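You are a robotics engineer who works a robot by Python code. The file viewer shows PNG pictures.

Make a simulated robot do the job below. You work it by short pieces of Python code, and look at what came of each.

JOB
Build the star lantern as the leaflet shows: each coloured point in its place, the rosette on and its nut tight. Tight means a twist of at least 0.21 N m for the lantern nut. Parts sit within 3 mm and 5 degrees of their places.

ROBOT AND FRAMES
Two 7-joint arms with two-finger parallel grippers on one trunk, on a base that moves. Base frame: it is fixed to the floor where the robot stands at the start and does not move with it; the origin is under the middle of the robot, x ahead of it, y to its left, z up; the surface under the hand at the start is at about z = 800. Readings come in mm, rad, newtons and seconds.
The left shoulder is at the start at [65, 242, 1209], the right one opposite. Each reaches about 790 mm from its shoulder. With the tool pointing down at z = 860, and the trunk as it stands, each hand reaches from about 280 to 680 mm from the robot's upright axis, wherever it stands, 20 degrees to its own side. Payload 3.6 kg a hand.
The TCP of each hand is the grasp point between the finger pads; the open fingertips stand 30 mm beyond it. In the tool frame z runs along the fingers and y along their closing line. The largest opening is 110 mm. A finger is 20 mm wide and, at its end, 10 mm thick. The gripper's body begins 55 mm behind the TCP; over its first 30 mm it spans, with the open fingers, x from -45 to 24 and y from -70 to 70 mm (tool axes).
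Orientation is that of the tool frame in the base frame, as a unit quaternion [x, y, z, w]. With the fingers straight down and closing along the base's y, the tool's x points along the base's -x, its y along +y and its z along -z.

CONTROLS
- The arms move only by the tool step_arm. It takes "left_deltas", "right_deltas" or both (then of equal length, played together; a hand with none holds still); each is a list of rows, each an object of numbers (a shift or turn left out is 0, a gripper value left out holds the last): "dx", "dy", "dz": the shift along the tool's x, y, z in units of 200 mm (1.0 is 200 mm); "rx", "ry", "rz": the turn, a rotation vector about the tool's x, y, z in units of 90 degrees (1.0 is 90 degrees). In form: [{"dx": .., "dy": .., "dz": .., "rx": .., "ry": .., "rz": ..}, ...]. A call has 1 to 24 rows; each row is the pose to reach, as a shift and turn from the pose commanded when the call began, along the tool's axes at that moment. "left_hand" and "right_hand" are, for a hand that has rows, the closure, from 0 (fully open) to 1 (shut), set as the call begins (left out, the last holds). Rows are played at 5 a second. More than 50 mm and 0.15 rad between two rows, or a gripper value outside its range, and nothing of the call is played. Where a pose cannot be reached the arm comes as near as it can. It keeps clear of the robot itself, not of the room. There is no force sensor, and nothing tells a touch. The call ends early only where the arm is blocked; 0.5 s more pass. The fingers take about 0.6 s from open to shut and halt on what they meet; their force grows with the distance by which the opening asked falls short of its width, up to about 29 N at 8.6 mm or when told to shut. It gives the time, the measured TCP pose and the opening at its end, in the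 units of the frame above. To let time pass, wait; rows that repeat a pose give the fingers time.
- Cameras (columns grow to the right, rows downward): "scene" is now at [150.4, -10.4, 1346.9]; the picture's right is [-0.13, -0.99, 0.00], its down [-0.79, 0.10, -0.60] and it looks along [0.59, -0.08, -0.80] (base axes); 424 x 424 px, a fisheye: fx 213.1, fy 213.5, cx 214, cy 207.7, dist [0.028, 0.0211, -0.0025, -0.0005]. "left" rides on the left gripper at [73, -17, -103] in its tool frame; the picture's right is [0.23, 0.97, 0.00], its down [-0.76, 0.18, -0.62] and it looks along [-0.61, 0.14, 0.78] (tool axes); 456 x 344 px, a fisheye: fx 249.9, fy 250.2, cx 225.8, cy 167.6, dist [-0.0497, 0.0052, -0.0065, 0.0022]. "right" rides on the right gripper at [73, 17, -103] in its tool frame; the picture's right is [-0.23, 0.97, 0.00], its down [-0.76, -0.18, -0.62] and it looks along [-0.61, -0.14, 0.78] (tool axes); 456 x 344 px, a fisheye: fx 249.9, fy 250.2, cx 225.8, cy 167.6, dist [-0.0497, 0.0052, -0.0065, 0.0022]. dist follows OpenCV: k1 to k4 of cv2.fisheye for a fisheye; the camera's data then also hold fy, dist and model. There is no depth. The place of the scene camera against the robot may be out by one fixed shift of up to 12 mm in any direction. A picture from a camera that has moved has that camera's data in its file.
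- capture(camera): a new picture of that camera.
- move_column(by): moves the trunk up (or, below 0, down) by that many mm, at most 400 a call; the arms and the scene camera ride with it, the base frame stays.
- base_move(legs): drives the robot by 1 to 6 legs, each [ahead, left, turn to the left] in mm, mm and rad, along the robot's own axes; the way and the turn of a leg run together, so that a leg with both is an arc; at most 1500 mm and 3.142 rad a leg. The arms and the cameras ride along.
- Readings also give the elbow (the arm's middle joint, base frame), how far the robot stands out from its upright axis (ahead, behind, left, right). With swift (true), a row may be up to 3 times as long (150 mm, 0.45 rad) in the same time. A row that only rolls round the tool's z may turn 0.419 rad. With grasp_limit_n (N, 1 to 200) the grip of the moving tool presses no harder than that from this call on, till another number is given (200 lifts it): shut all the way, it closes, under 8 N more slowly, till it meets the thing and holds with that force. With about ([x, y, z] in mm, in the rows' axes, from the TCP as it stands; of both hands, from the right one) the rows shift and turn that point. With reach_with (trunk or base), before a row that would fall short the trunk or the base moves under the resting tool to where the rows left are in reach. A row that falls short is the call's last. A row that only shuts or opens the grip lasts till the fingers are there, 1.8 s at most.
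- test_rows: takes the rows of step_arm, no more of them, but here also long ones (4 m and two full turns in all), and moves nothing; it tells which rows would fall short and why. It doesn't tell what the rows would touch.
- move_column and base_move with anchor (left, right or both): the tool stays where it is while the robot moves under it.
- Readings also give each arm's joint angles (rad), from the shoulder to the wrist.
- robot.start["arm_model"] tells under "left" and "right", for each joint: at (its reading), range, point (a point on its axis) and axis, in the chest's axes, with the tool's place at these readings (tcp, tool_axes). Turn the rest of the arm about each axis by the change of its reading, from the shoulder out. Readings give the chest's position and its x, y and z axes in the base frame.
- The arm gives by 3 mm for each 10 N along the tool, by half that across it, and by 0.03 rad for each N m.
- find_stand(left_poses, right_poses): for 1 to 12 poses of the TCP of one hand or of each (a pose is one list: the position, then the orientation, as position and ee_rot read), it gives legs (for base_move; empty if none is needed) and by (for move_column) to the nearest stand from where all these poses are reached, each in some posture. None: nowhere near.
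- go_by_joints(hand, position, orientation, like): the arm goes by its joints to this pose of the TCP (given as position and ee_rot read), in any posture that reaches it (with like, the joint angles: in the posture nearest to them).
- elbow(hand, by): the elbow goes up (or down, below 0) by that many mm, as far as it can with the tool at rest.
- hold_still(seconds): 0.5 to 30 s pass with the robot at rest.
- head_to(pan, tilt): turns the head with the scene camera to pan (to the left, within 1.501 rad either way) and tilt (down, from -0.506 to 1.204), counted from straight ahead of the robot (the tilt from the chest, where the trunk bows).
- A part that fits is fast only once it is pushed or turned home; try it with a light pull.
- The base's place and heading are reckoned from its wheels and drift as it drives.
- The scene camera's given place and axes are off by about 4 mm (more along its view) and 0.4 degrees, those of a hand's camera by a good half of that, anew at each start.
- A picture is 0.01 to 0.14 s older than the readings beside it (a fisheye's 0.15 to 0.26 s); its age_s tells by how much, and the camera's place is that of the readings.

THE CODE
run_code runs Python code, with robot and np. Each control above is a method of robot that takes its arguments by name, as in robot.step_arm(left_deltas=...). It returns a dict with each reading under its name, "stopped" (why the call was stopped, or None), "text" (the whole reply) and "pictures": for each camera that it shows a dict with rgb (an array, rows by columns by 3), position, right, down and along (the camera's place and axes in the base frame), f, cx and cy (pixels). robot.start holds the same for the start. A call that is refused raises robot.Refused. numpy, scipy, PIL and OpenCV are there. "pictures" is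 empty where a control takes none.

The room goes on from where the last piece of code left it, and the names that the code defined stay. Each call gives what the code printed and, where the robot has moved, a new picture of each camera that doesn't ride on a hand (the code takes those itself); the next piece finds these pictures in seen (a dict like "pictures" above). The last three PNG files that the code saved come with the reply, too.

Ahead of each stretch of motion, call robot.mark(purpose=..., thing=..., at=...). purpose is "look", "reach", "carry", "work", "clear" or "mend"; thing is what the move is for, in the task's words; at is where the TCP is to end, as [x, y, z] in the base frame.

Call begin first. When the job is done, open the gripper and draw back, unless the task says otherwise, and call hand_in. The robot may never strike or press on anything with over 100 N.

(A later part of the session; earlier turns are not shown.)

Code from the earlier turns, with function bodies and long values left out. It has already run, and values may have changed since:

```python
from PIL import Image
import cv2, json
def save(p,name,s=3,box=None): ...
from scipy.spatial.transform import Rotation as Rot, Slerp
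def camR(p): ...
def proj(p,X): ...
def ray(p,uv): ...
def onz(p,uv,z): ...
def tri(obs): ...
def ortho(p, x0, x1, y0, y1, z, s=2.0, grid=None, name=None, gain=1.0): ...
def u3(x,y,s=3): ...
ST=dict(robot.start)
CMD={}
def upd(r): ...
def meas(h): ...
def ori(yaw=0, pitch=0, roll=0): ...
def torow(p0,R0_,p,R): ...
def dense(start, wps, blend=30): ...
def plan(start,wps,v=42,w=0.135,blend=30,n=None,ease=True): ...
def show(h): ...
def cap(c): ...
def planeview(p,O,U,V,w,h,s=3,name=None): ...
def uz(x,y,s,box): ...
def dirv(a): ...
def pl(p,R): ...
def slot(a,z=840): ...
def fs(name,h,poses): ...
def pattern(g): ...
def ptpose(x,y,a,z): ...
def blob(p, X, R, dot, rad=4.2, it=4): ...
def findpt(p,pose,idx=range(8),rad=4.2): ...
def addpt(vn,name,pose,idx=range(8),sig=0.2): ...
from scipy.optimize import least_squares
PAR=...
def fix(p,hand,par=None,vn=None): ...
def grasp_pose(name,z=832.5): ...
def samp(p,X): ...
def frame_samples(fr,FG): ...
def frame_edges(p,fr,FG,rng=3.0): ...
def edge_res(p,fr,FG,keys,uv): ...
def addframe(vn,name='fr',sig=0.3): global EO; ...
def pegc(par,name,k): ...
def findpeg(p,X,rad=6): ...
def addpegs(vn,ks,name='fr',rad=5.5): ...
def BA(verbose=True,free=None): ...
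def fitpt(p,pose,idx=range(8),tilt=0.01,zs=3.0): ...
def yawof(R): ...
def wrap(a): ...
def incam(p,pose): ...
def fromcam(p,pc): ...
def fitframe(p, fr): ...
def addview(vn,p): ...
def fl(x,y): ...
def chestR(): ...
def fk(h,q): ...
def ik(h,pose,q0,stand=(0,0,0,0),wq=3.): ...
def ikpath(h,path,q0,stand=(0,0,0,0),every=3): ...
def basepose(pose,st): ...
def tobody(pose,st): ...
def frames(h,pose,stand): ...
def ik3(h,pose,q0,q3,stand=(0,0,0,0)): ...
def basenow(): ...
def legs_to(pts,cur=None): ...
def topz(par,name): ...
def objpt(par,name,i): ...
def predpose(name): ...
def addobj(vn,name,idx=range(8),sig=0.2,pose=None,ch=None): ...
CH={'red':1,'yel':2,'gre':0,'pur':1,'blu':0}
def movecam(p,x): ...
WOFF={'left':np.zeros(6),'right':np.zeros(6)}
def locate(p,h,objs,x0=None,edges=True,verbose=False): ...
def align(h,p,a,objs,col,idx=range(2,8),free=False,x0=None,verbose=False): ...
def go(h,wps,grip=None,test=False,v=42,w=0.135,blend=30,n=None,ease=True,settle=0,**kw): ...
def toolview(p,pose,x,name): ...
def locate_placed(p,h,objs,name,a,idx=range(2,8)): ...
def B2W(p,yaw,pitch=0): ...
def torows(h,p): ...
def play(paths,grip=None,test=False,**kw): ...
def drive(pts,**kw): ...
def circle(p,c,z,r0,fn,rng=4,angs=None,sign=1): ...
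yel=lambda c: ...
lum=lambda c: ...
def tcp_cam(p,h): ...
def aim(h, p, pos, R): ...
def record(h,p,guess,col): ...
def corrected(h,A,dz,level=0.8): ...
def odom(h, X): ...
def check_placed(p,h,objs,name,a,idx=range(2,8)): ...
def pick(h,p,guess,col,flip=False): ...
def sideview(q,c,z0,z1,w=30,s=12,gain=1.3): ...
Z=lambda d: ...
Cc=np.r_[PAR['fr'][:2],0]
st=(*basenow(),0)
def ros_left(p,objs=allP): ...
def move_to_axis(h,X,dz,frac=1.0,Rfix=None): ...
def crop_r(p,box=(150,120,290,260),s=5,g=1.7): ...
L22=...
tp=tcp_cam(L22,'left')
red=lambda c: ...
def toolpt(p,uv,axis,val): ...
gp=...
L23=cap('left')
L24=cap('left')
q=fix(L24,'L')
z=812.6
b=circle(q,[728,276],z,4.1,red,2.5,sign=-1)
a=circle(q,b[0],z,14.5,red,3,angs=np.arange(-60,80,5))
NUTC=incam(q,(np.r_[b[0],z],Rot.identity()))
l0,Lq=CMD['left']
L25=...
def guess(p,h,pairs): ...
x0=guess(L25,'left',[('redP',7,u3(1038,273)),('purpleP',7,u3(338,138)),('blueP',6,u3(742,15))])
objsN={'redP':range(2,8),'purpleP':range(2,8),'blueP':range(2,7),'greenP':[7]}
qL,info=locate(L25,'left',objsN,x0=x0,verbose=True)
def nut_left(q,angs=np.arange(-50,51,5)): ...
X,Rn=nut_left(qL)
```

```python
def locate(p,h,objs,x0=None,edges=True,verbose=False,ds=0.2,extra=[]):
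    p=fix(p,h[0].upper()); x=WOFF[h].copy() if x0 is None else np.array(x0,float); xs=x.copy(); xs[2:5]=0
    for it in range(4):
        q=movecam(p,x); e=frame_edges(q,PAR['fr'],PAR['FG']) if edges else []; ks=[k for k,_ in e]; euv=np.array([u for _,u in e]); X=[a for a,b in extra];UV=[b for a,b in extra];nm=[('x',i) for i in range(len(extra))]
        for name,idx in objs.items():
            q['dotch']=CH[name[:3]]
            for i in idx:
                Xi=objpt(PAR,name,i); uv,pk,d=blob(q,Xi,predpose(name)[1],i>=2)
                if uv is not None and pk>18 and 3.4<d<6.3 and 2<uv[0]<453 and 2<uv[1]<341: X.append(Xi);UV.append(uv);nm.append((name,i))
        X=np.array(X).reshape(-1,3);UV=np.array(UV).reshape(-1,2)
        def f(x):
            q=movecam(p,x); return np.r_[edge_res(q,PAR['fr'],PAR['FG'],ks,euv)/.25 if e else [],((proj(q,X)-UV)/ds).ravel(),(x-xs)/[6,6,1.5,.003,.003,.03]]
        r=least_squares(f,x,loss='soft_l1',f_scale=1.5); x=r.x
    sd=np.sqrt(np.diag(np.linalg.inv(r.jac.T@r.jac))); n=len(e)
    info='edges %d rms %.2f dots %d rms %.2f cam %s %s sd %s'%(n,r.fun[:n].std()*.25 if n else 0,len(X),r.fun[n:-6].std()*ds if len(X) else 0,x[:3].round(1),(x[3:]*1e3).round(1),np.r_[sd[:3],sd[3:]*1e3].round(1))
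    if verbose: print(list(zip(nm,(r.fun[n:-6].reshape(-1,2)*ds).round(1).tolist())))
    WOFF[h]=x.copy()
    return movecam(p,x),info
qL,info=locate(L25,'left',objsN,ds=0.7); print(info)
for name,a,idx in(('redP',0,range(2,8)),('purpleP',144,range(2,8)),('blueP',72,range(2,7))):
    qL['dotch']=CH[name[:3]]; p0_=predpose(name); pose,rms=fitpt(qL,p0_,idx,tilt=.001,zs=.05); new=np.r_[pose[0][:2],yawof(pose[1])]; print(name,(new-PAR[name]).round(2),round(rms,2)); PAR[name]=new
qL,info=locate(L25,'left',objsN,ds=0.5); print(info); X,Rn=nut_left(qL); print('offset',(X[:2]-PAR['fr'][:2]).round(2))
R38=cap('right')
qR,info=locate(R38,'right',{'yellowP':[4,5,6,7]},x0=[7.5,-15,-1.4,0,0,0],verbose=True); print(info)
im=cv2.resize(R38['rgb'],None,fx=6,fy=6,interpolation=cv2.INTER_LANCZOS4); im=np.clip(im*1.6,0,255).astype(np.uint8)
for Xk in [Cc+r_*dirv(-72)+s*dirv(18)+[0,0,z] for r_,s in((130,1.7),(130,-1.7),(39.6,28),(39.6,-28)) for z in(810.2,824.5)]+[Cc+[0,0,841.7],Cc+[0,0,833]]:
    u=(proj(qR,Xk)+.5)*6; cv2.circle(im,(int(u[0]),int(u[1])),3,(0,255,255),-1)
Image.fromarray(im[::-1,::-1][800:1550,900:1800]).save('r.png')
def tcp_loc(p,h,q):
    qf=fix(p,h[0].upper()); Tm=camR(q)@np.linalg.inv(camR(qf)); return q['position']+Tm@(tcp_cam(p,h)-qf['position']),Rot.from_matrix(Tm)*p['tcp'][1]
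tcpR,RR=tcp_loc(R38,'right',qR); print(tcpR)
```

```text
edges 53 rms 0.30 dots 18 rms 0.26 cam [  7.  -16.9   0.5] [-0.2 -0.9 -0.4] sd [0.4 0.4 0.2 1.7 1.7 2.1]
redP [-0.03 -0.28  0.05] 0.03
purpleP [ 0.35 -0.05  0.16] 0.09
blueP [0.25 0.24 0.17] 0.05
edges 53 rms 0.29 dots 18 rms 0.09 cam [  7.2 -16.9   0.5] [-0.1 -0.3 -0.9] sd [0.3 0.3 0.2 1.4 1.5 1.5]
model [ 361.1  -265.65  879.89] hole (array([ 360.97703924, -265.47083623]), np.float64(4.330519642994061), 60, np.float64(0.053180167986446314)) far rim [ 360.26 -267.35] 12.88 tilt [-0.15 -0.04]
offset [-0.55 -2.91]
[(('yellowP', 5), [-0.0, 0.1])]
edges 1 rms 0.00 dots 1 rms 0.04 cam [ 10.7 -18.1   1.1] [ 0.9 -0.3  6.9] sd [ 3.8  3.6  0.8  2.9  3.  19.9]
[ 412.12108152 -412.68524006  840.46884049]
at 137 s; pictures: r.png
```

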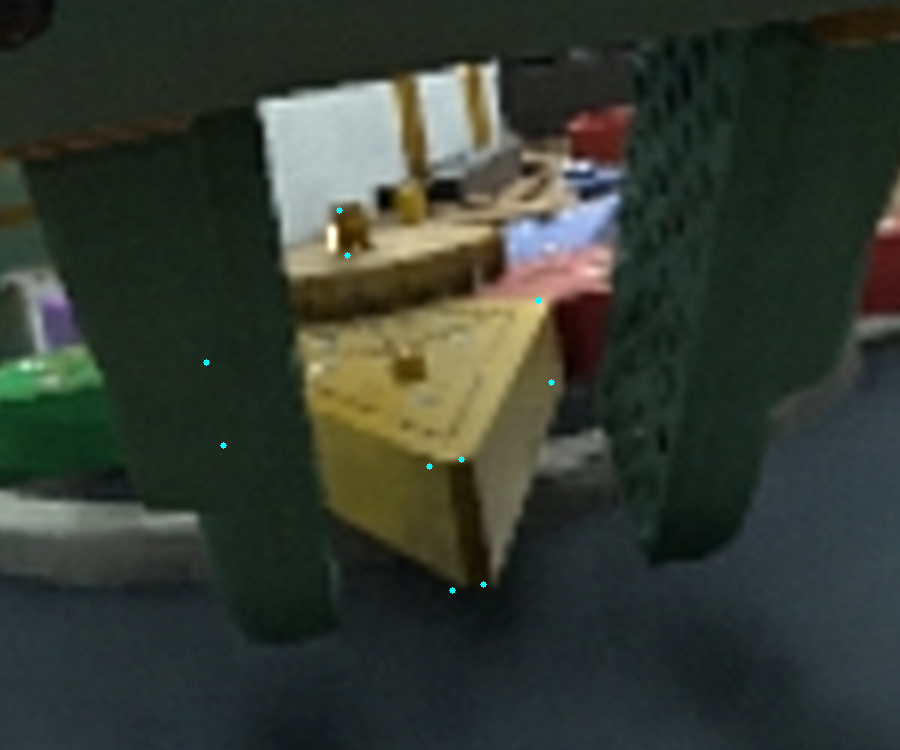

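```python
cv=lambda x,y:np.array([(2735-(x+900)+.5)/6-.5,(2063-(y+800)+.5)/6-.5])
EX=[(Cc+130*dirv(-72)+[0,0,824.5],cv(462,460)),(Cc+130*dirv(-72)+[0,0,810.2],cv(483,585)),(Cc+[0,0,841.7],cv(345,207)),(Cc+39.6*dirv(-72)+28*dirv(18)+[0,0,824.5],cv(548,298))]
qR,info=locate(R38,'right',{},x0=[7.5,-15,-1,0,0,0],edges=False,extra=EX,ds=.4,verbose=True); print(info)
tcpR,RR=tcp_loc(R38,'right',qR); want=Cc+(111+21.2)*dirv(-72)+13*dirv(18)+[0,0,836.2]; print(tcpR.round(1),(want-tcpR).round(1))
r0,Rq=CMD['right']; d=want-tcpR
rp=plan(CMD['right'],[(r0+13*dirv(18)*0.8+[0,0,0],Rq),(r0+d,Rq)],v=7,blend=5)
CMD['left']=(CMD['left'][0],CMD['left'][1])
nz=Rn.apply([0,0,1]); t=move_to_axis('left',X,(841.7+3.5+12.3)-X[2],Rfix=Rot.from_rotvec(0.5*np.array([nz[1],-nz[0],0])))
lp=plan(CMD['left'],[(t[0]+[0,0,10],t[1]),t],v=7,blend=6)
n=max(len(lp),len(rp))+2
robot.mark(purpose='carry',thing='lantern nut',at=t[0].tolist())
play({'left':lp+[lp[-1]]*(n-len(lp)),'right':[CMD['right']]+rp},grip={'right':0.545}); show('left'); show('right')
L26=cap('left'); R39=cap('right')
qL,info=locate(L26,'left',objsN,ds=0.5); print(info); X,Rn=nut_left(qL); print('offset',(X[:2]-PAR['fr'][:2]).round(2))
Image.fromarray(crop_r(R39,(130,120,310,260),7)).save('r.png'); save(L26,'l.png',3)
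```

```text
[(('x', 0), [0.1, 0.1]), (('x', 1), [-0.1, -0.1]), (('x', 2), [-0.1, -0.0]), (('x', 3), [0.2, 0.2])]
edges 0 rms 0.00 dots 4 rms 0.13 cam [  8.1 -16.8   0.6] [ 1.1 -0.1  3.8] sd [0.7 1.7 0.8 2.5 2.9 3.2]
[ 409.9 -411.2  839.9] [ 4.8 27.  -3.7]
shift [0.55 2.91 0.  ]
left pos [ 355.2 -247.9  878.3] err [-2.4 -1.8  0.7] rot err deg [-0.24  0.3   0.21] w 28.6 q [1.244, -0.094, -1.524, 1.44, -2.66, 1.941, 2.655] elb [466.3, 21.1, 1075.3] chest [120.8, 16.3, 1211.0] t 138.7
right pos [ 406.4 -367.1  835.2] err [-0.4  1.4 -0.4] rot err deg [-0.3   0.11  0.13] w 50.4 q [1.215, 0.419, -1.412, 0.787, -1.852, 2.012, 0.332] elb [191.1, -425.4, 1073.6] chest [120.8, 16.3, 1211.0] t 138.7
edges 55 rms 0.27 dots 18 rms 0.09 cam [  6.8 -16.8  -0.7] [-0.2 -1.3 -1.9] sd [0.3 0.2 0.1 1.2 1.3 1.3]
model [ 362.2  -263.9   858.24] hole (array([ 362.03998844, -263.71395643]), np.float64(4.3376637087767875), 60, np.float64(0.07846546948545363)) far rim [ 361.99 -263.45] 14.64 tilt [-0.14 -0.03]
offset [ 0.51 -1.15]
at 139 s; pictures: scene, r.png, l.png
```

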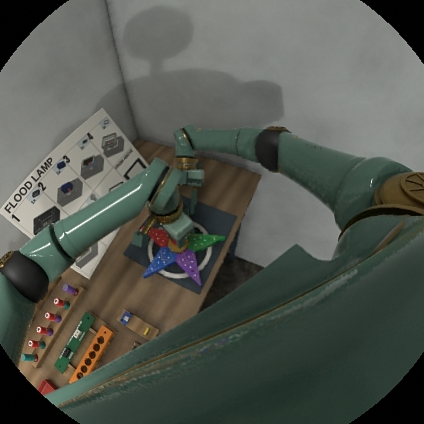

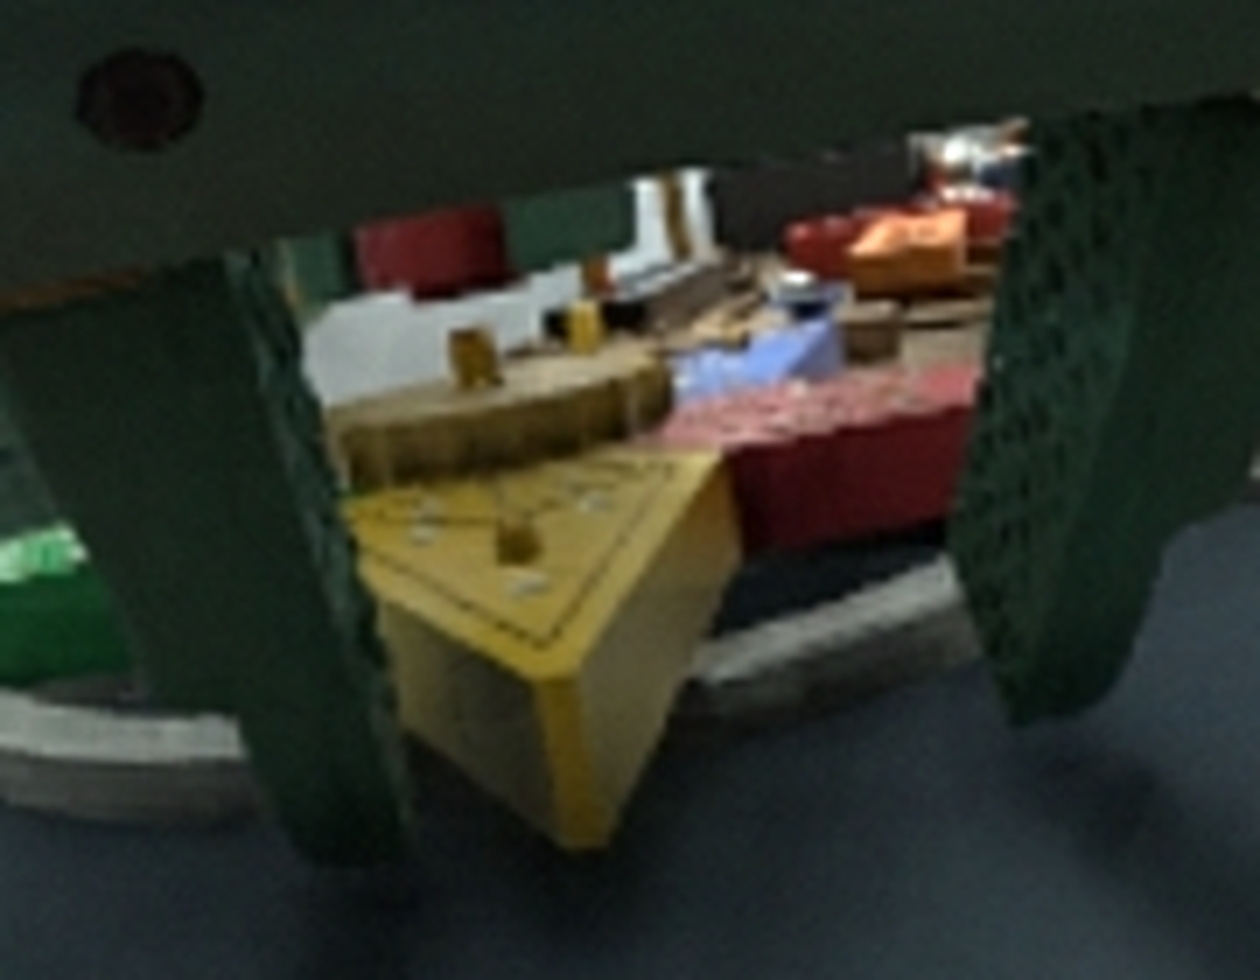

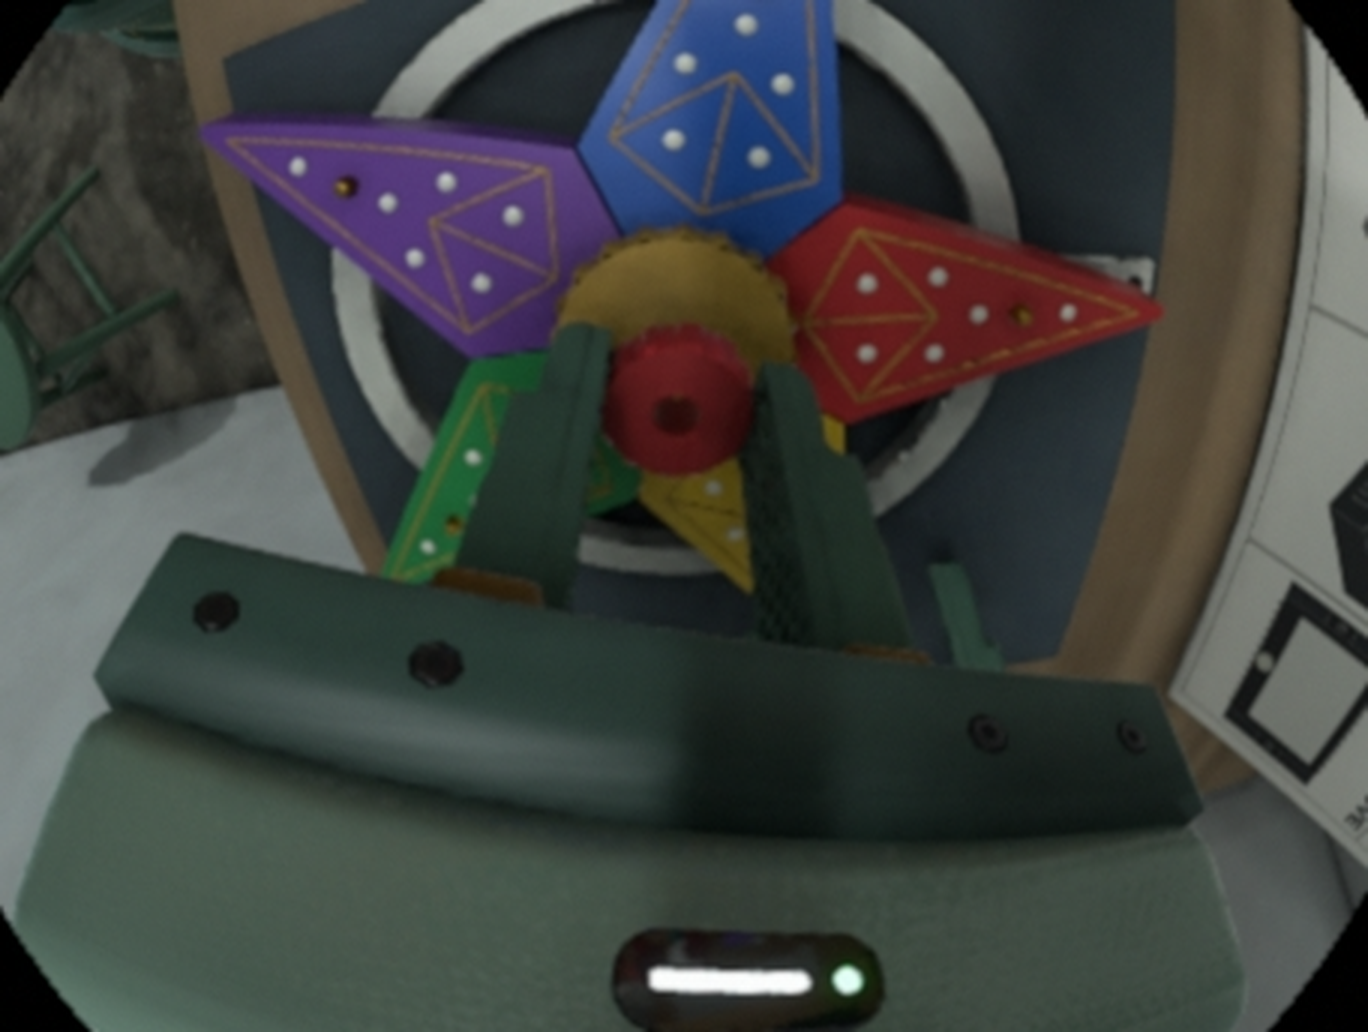

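```python
cw=lambda x,y:np.array([455-((x+.5)/7-.5+130),343-((y+.5)/7-.5+120)])
EX=[(Cc+130*dirv(-72)+[0,0,824.5],cw(558,678)),(Cc+130*dirv(-72)+[0,0,810.2],cw(587,850)),(Cc+[0,0,841.7],cw(468,329)),(Cc+39.6*dirv(-72)+28*dirv(18)+[0,0,824.5],cw(722,452))]
qR,info=locate(R39,'right',{},edges=False,extra=EX,ds=.4,verbose=True); print(info)
tcpR,RR=tcp_loc(R39,'right',qR); rel=tcpR-Cc; print('r',rel@dirv(-72),'lat',rel@dirv(18),'z',rel[2])
offR=WOFF['right'].copy()
def side(p,name='o.png',z1=862):
    im=sideview(movecam(fix(p,'R'),offR),PAR['fr'],822,z1,32,20,2.0)
    if name: Image.fromarray(im).save(name)
    return im
side(R39)
qL,info=locate(L26,'left',objsN,ds=0.5)
e=frame_edges(qL,PAR['fr'],PAR['FG']); ks=[k for k,_ in e]; rr=edge_res(qL,PAR['fr'],PAR['FG'],ks,np.array([u for _,u in e]))
for k in sorted(set(ks),key=str): print(k,np.round([r for kk,r in zip(ks,rr) if kk==k],1))
```

```text
[(('x', 0), [0.3, 0.1]), (('x', 1), [-0.4, -0.2]), (('x', 2), [-0.3, -0.3]), (('x', 3), [0.3, 0.7])]
edges 0 rms 0.00 dots 4 rms 0.36 cam [  7.9 -16.5   0.5] [ 0.9 -0.9  4.6] sd [0.7 1.4 0.7 2.6 3.  3.4]
r 131.9377814364699 lat 12.628705450761414 z 835.0387993078677
('ro', 0) [ 0.2  0.1  0.1  0.1 -0.  -0.2  0.  -0.1  0.   0.  -0.1  0.1  0.1  0.1]
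('ro', 1) [-0.1 -0.  -0.3  0.  -0.1 -0.1]
('ro', 2) [ 0.1  0.3 -0.3 -0.  -0.  -0.1  0.1  0.   0.1 -0.1  0.1  0.1  0.1  0.2]
('ro', 3) [-0.1 -0.1  0.2 -0.2 -0.4  0.1  0.1 -0.1]
('ro', 4) [ 0.3 -0.   0.  -0.1  0.   0.1 -0.  -0.  -0.1  0.   0.  -0.3]
('sp', 1, -1) [-1.7]
at 139 s; pictures: o.png
```

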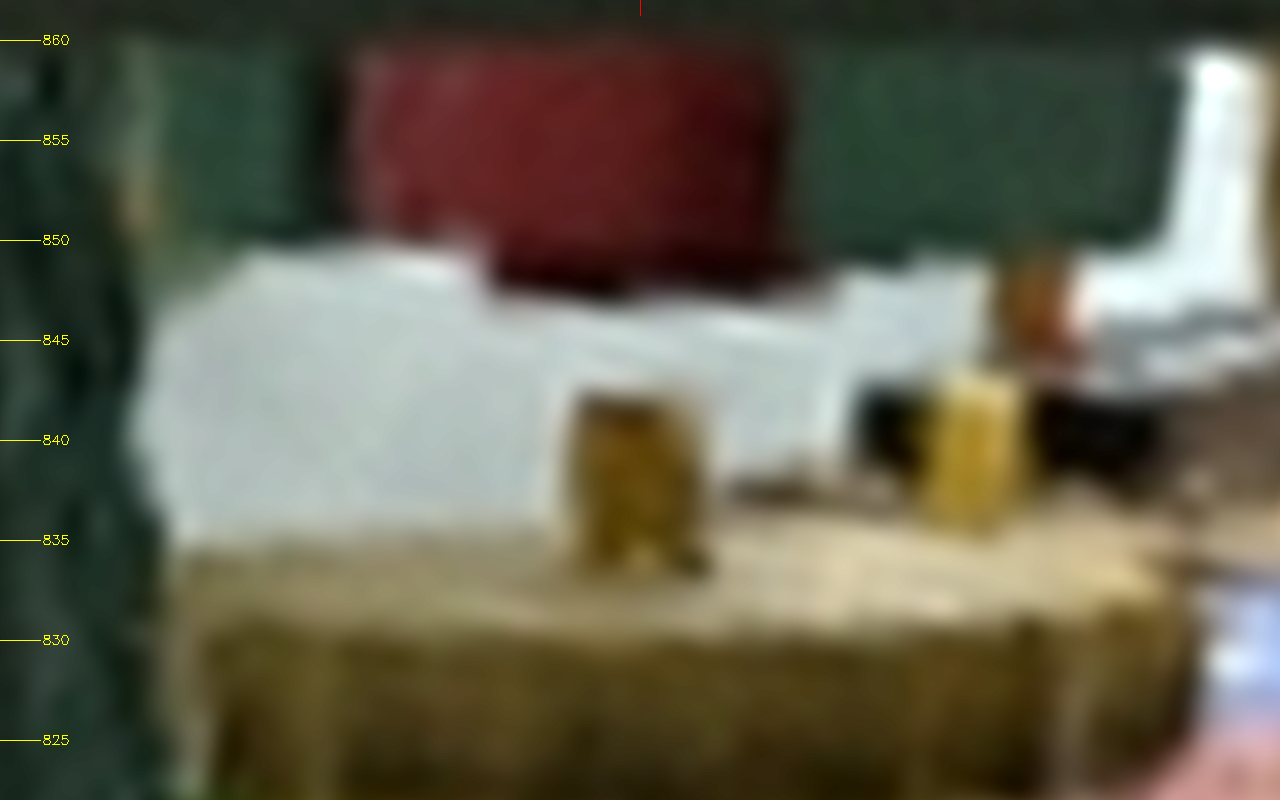

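```python
X=onz(qL,proj(qL,X),859.2); NUTC=(incam(qL,(X,Rot.identity()))[0],NUTC[1])
l0,Lq=CMD['left']; d=np.array([-.5,.6,0])
go('left',[(l0+d+[0,0,-1.5],Lq),(l0+d+[0,0,-7.3],Lq)],v=2.2,blend=0,settle=2); show('left')
L27=cap('left'); R40=cap('right')
qL,info=locate(L27,'left',objsN,ds=0.5); print(info); X,Rn=nut_left(qL); print('offset',(X[:2]-PAR['fr'][:2]).round(2))
side(R40); save(L27,'l.png',10,(185,80,270,170))
```

```text
left pos [ 356.  -246.   871.2] err [-1.1 -0.5  0.9] rot err deg [-0.24  0.3   0.21] w 28.6 q [1.23, -0.094, -1.529, 1.436, -2.667, 1.929, 2.658] elb [469.1, 19.8, 1069.1] chest [120.7, 16.2, 1211.0] t 140.2
edges 56 rms 0.23 dots 18 rms 0.11 cam [  6.9 -17.   -0.1] [ 0.5 -1.1 -2.6] sd [0.3 0.2 0.1 1.2 1.2 1.3]
model [ 361.14 -262.86  852.33] hole (array([ 361.11789896, -262.87303462]), np.float64(4.317682727774725), 60, np.float64(0.0831238052684542)) far rim [ 361.04 -262.33] 14.8 tilt [-0.11  0.03]
offset [-0.41 -0.31]
at 140 s; pictures: scene, o.png, l.png
```

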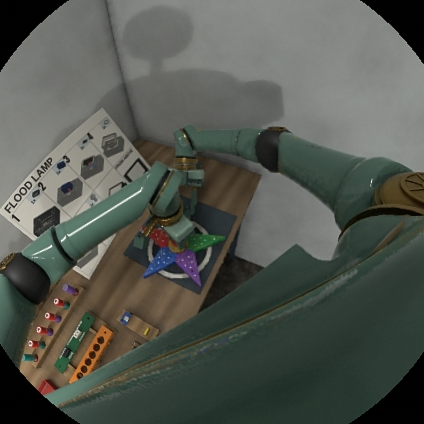

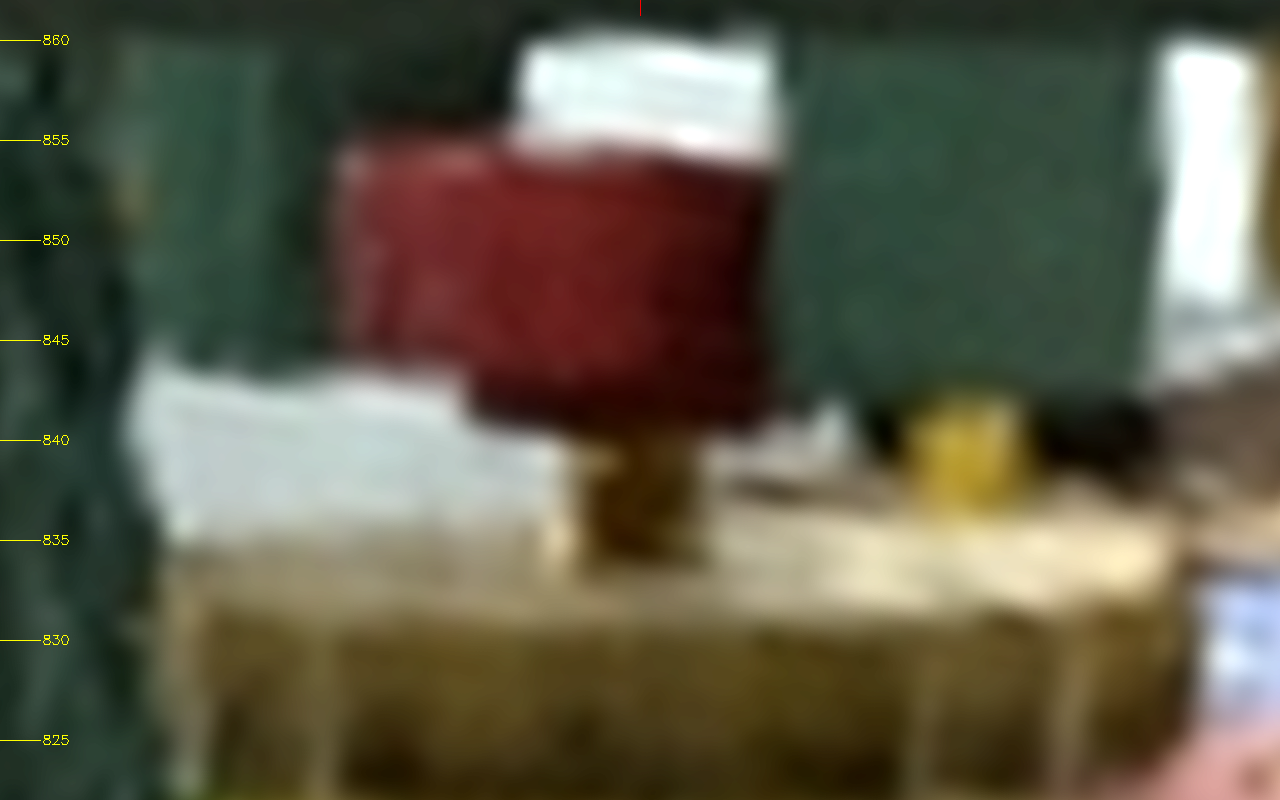

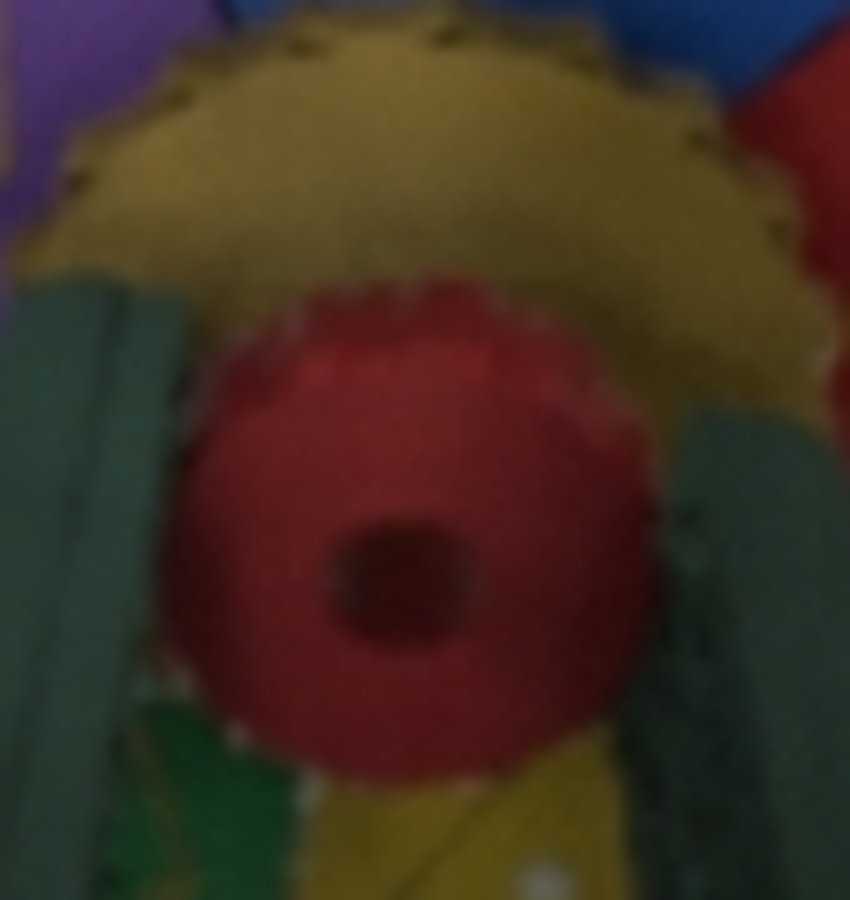

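```python
TURN=0
def roll(deg,dz,step=0.27,settle=2,grip=None,lead=0,**kw):
    global TURN
    p0,Rq=CMD['left']; n=int(np.ceil(abs(np.radians(deg))/step))+1; w=np.ones(n); w[0]=w[-1]=.5; s=np.cumsum(w)/w.sum()
    sz=np.minimum(1,s*(1+lead))
    p=[(p0+Rq.apply([0,0,dz*b]),Rq*Rot.from_rotvec([0,0,np.radians(deg)*a])) for a,b in zip(s,sz)]
    r=play({'left':p+[p[-1]]*settle},None if grip is None else {'left':grip},swift=True,**kw); return r
def guess_objs(p,h='left'):
    # dots that the hand does not hide, for any wrist angle
    q=movecam(fix(p,'L'),WOFF[h]); tp,tR=tcp_loc(p,h,q); o={}; w=p['w']/2
    for name in('redP','yellowP','greenP','purpleP','blueP'):
        for i in range(2,8):
            Xi=objpt(PAR,name,i); uv=proj(q,Xi)
            if not(6<uv[0]<449 and 6<uv[1]<(172+(uv[0]-60)*0.15)): continue
            a=tR.inv().apply(q['position']-tp); b=tR.inv().apply(Xi-tp); pts=a+(b-a)*np.linspace(0,1,120)[:,None]
            if np.any((abs(pts[:,0])<15)&(abs(pts[:,1])<w+19)&(pts[:,2]<33)&(pts[:,2]>-60)&((abs(pts[:,1])>w-4)|(pts[:,2]>14))): continue
            o.setdefault(name,[]).append(i)
    return o
LOG=[]
def state(tag,showside=True):
    pl_=cap('left'); pr=cap('right'); q,info=locate(pl_,'left',guess_objs(pl_),ds=0.5); print(tag,info)
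    X,Rn=nut_left(q); tp,tR=tcp_loc(pl_,'left',q)
    print('offset',(X[:2]-PAR['fr'][:2]).round(2),'hand z %.2f'%tp[2],'cmd z %.2f'%CMD['left'][0][2],'hand yaw vs star %.2f'%wrap(yawof(tR)+180),'cmd yaw %.2f'%wrap(yawof(CMD['left'][1])+180),'read yaw %.2f'%wrap(yawof(pl_['tcp'][1])+180))
    LOG.append((tag,pl_,pr,q,tp,tR,CMD['left']))
    if showside: side(pr); save(pl_,'l.png',3)
    return pl_,pr,q
state('set',False)
robot.mark(purpose='work',thing='lantern nut',at=(CMD['left'][0]+[0,0,-7]).tolist())
roll(110,2.5,step=.2,lead=1); show('left'); state('110');
```

```text
set edges 56 rms 0.24 dots 17 rms 0.11 cam [  6.8 -17.   -0. ] [ 0.6 -1.3 -2.8] sd [0.3 0.2 0.1 1.2 1.3 1.4]
model [ 361.13 -262.86  852.33] hole (array([ 361.09723462, -262.90988177]), np.float64(4.3350346221585045), 60, np.float64(0.07833683583975626)) far rim [ 361.01 -262.37] 14.77 tilt [-0.12  0.03]
offset [-0.43 -0.35] hand z 872.30 cmd z 870.31 hand yaw vs star -109.95 cmd yaw -110.00 read yaw -109.79
left pos [ 354.4 -246.2  870.5] err [-2.7 -0.7  2.7] rot err deg [ 0.21  0.1  -0.24] w 28.6 q [1.484, -0.126, -1.824, 1.428, -2.218, 1.576, 0.979] elb [481.0, 1.4, 1138.6] chest [120.4, 16.5, 1211.3] t 142.9
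110 edges 35 rms 0.16 dots 21 rms 0.17 cam [  4.4 -15.5  -0.7] [ 4.5 -1.8 36.9] sd [0.2 0.3 0.1 1.7 1.4 1.2]
model [ 360.86 -262.41  850.24] hole (array([ 360.63326907, -262.24855806]), np.float64(4.130323886715039), 48, np.float64(0.13905103834648402)) far rim [ 360.94 -262.85] 14.81 tilt [-0.06  0.04]
offset [-0.89  0.32] hand z 870.32 cmd z 867.81 hand yaw vs star 141.88 cmd yaw 140.00 read yaw 139.76
at 143 s; pictures: scene, o.png, l.png
```

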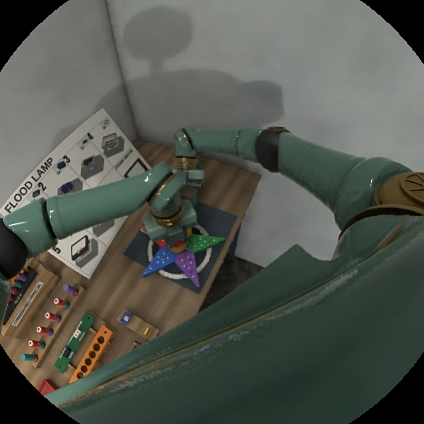

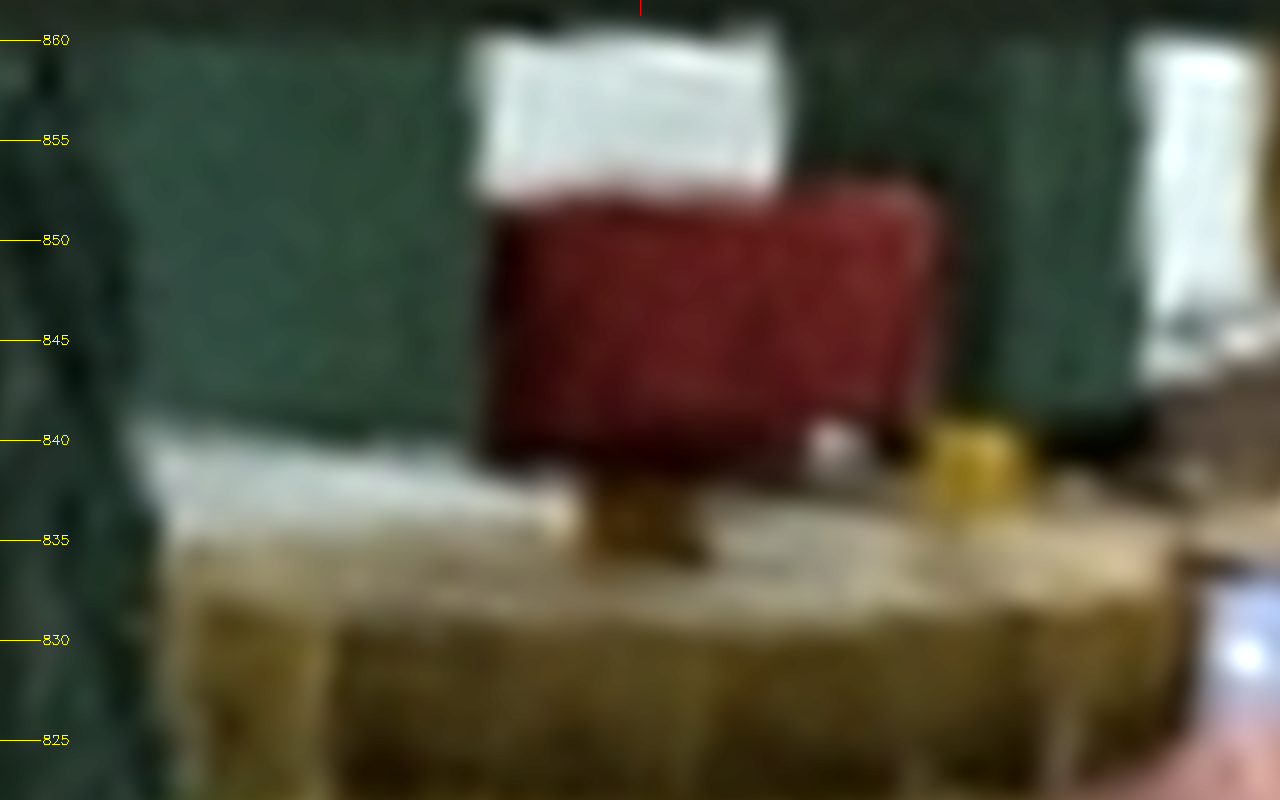

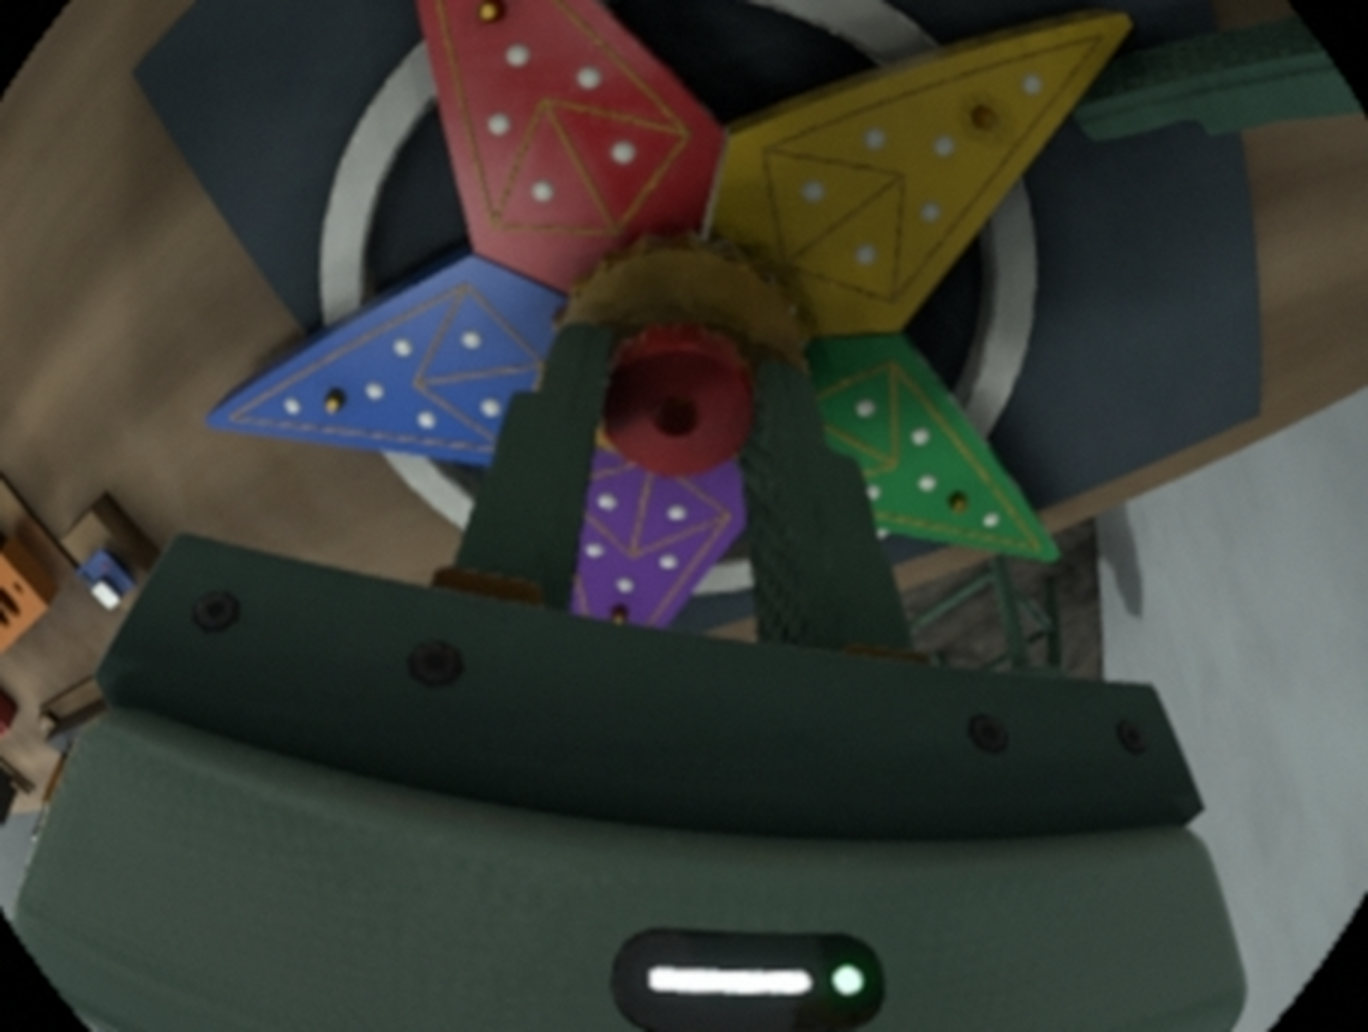

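```python
roll(200,2.5,step=.24,settle=3); show('left'); state('310');
```

```text
left pos [ 354.9 -246.1  868.4] err [-2.2 -0.6  3.1] rot err deg [ 0.02 -0.07 -0.16] w 28.6 q [1.73, -0.23, -2.112, 1.424, -1.78, 1.216, -2.37] elb [466.9, -25.8, 1199.6] chest [121.0, 16.5, 1211.1] t 146.8
310 edges 47 rms 0.29 dots 17 rms 0.17 cam [  5.  -19.4  -1.5] [-1.  -2.9 34.7] sd [0.2 0.2 0.1 1.2 1.3 1.4]
model [ 361.72 -263.35  849.47] hole (array([ 361.88518028, -263.16593039]), np.float64(4.269974859879435), 60, np.float64(0.044979142538319916)) far rim [ 362.48 -264.43] 13.08 tilt [-0.18 -0.47]
offset [ 0.36 -0.6 ] hand z 869.59 cmd z 865.31 hand yaw vs star -58.17 cmd yaw -60.00 read yaw -60.16
at 147 s; pictures: scene, o.png, l.png
```

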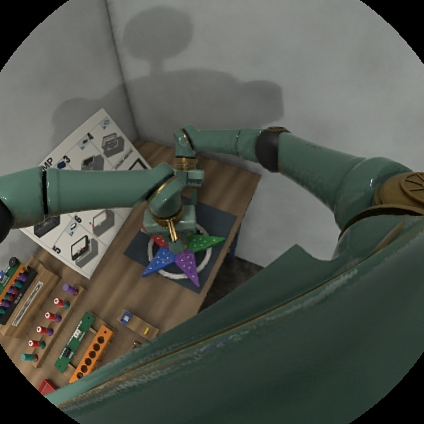

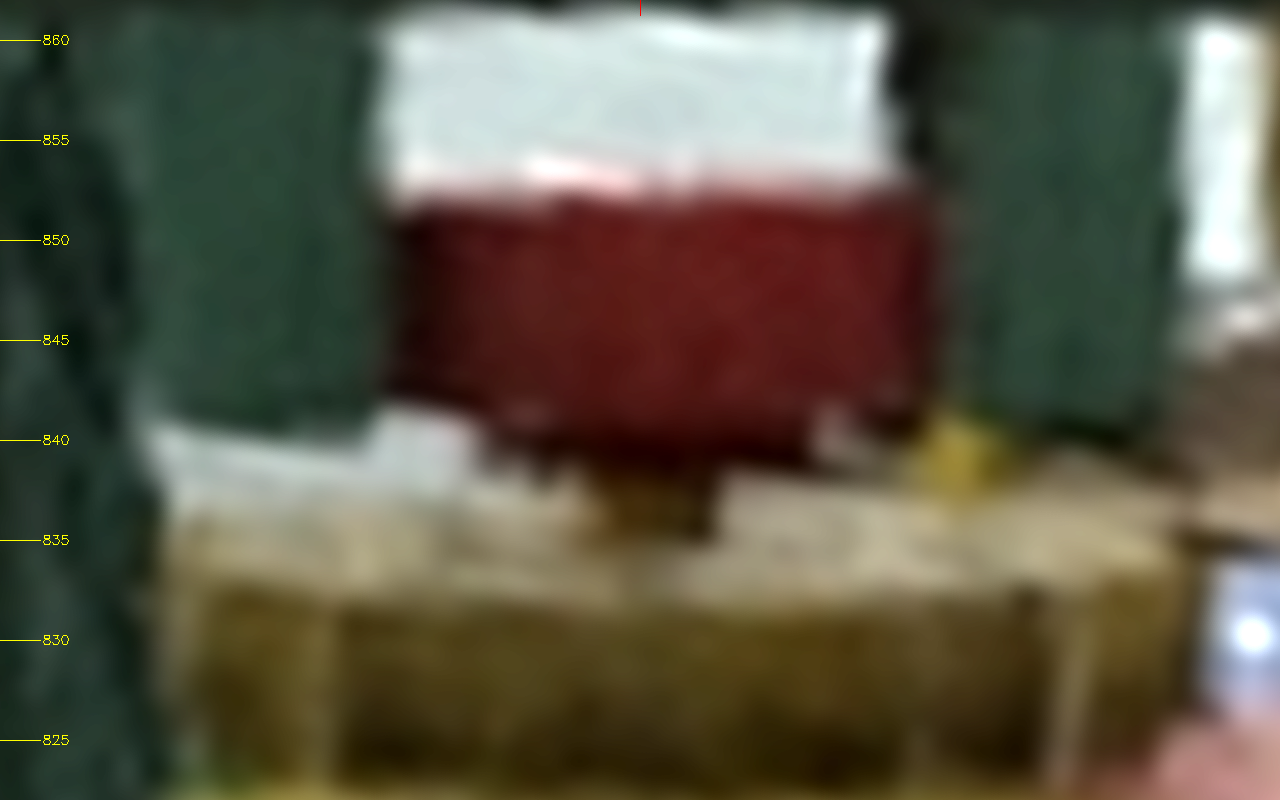

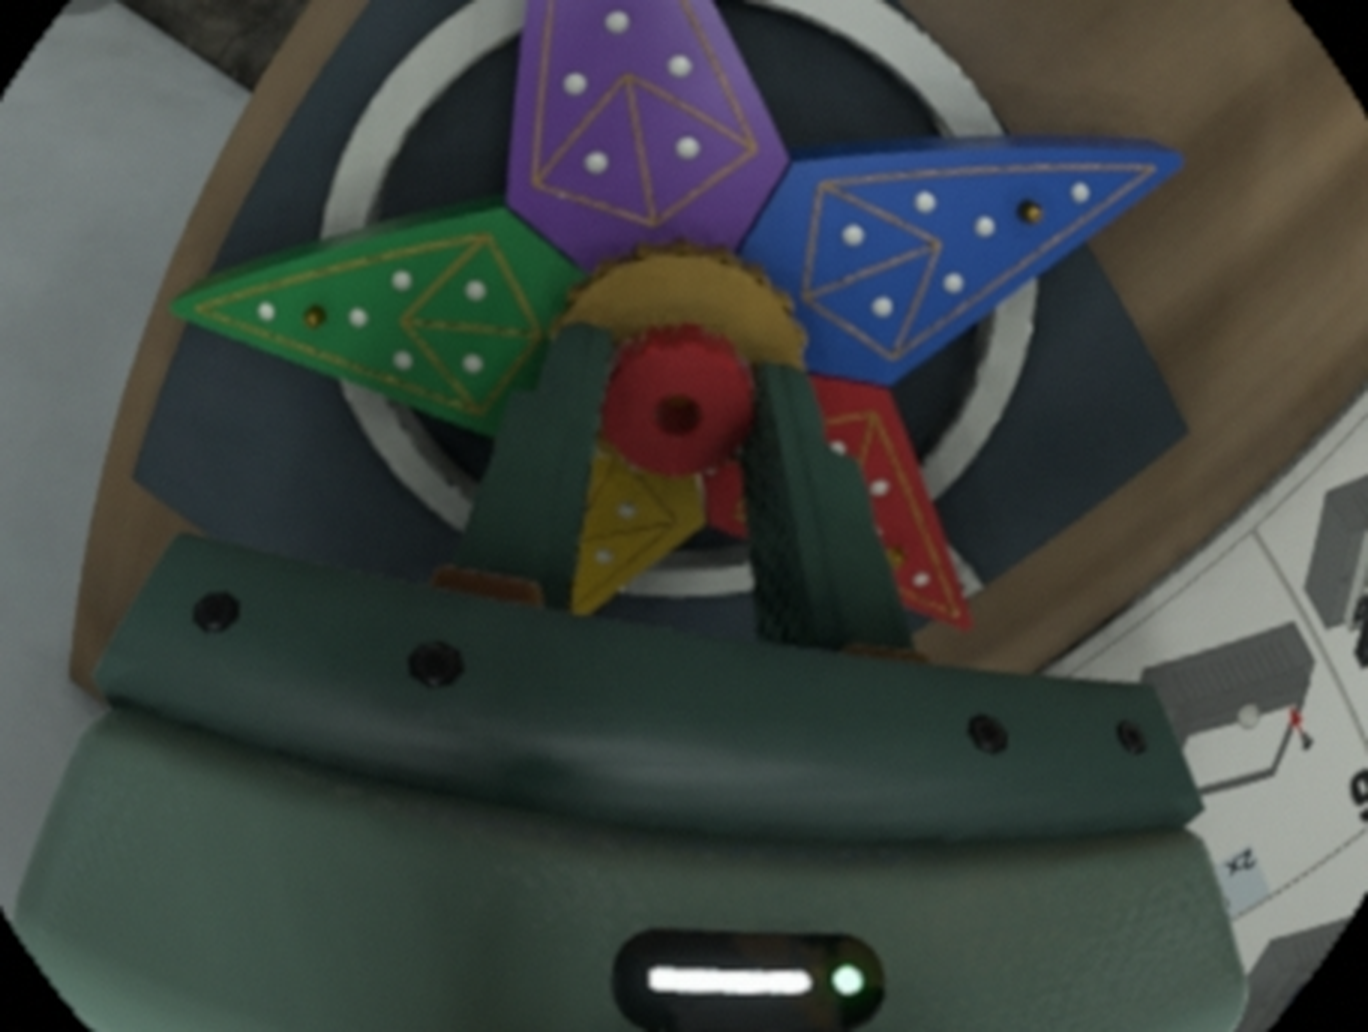

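```python
def regrip(back,up,limit=20):
    p0,Rq=CMD['left']
    go('left',[(p0+[0,0,up],Rq)],grip=0.635,n=1)
    if up: go('left',[CMD['left']],n=1)
    r=roll(-back,0,step=.38,settle=0)
    if r['stopped']: return False
    go('left',[CMD['left']],grip=1,n=1,grasp_limit_n=limit); show('left'); return True
robot.mark(purpose='work',thing='lantern nut',at=(CMD['left'][0]+[0,0,1]).tolist())
if regrip(295,2.1):
    state('regrip2',False)
    roll(315,1.4,step=.32,settle=2); show('left'); state('625');
```

```text
left pos [ 353.9 -247.2  868.7] err [-3.2 -1.7  1.3] rot err deg [ 0.07 -0.17 -0.08] w 29.0 q [1.304, -0.101, -1.625, 1.426, -2.531, 1.82, 2.48] elb [473.0, 17.2, 1089.9] chest [119.7, 15.5, 1210.9] t 152.1
regrip2 edges 55 rms 0.13 dots 16 rms 0.12 cam [  4.4 -17.2   0.2] [ 1.7 -1.6 35.8] sd [0.3 0.2 0.1 1.2 1.3 1.4]
model [ 360.57 -263.95  849.32] hole (array([ 360.98169252, -263.54047382]), np.float64(4.255732995671201), 60, np.float64(0.057647512355678554)) far rim [ 361.5  -261.35] 16.56 tilt [-0.48 -0.27]
offset [-0.55 -0.98] hand z 869.24 cmd z 867.41 hand yaw vs star -123.03 cmd yaw -125.00 read yaw -125.08
left pos [ 355.7 -247.7  868.5] err [-1.4 -2.2  2.5] rot err deg [ 0.02 -0.07 -0.34] w 29.0 q [1.745, -0.244, -2.135, 1.419, -1.747, 1.187, -2.717] elb [467.0, -25.7, 1203.7] chest [119.7, 15.5, 1210.9] t 156.4
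625 edges 38 rms 0.13 dots 21 rms 0.17 cam [  3.9 -18.8  -1. ] [ 1.6 -1.3 53.3] sd [0.3 0.2 0.1 1.4 1.4 1.2]
model [ 361.66 -264.16  848.14] hole (array([ 361.75823697, -263.6768867 ]), np.float64(4.367749122692994), 60, np.float64(0.06397573854729766)) far rim [ 361.53 -263.05] 14.95 tilt [-0.29 -0.44]
offset [ 0.23 -1.11] hand z 868.07 cmd z 866.01 hand yaw vs star -77.29 cmd yaw -80.00 read yaw -80.34
at 156 s; pictures: scene, o.png, l.png
```

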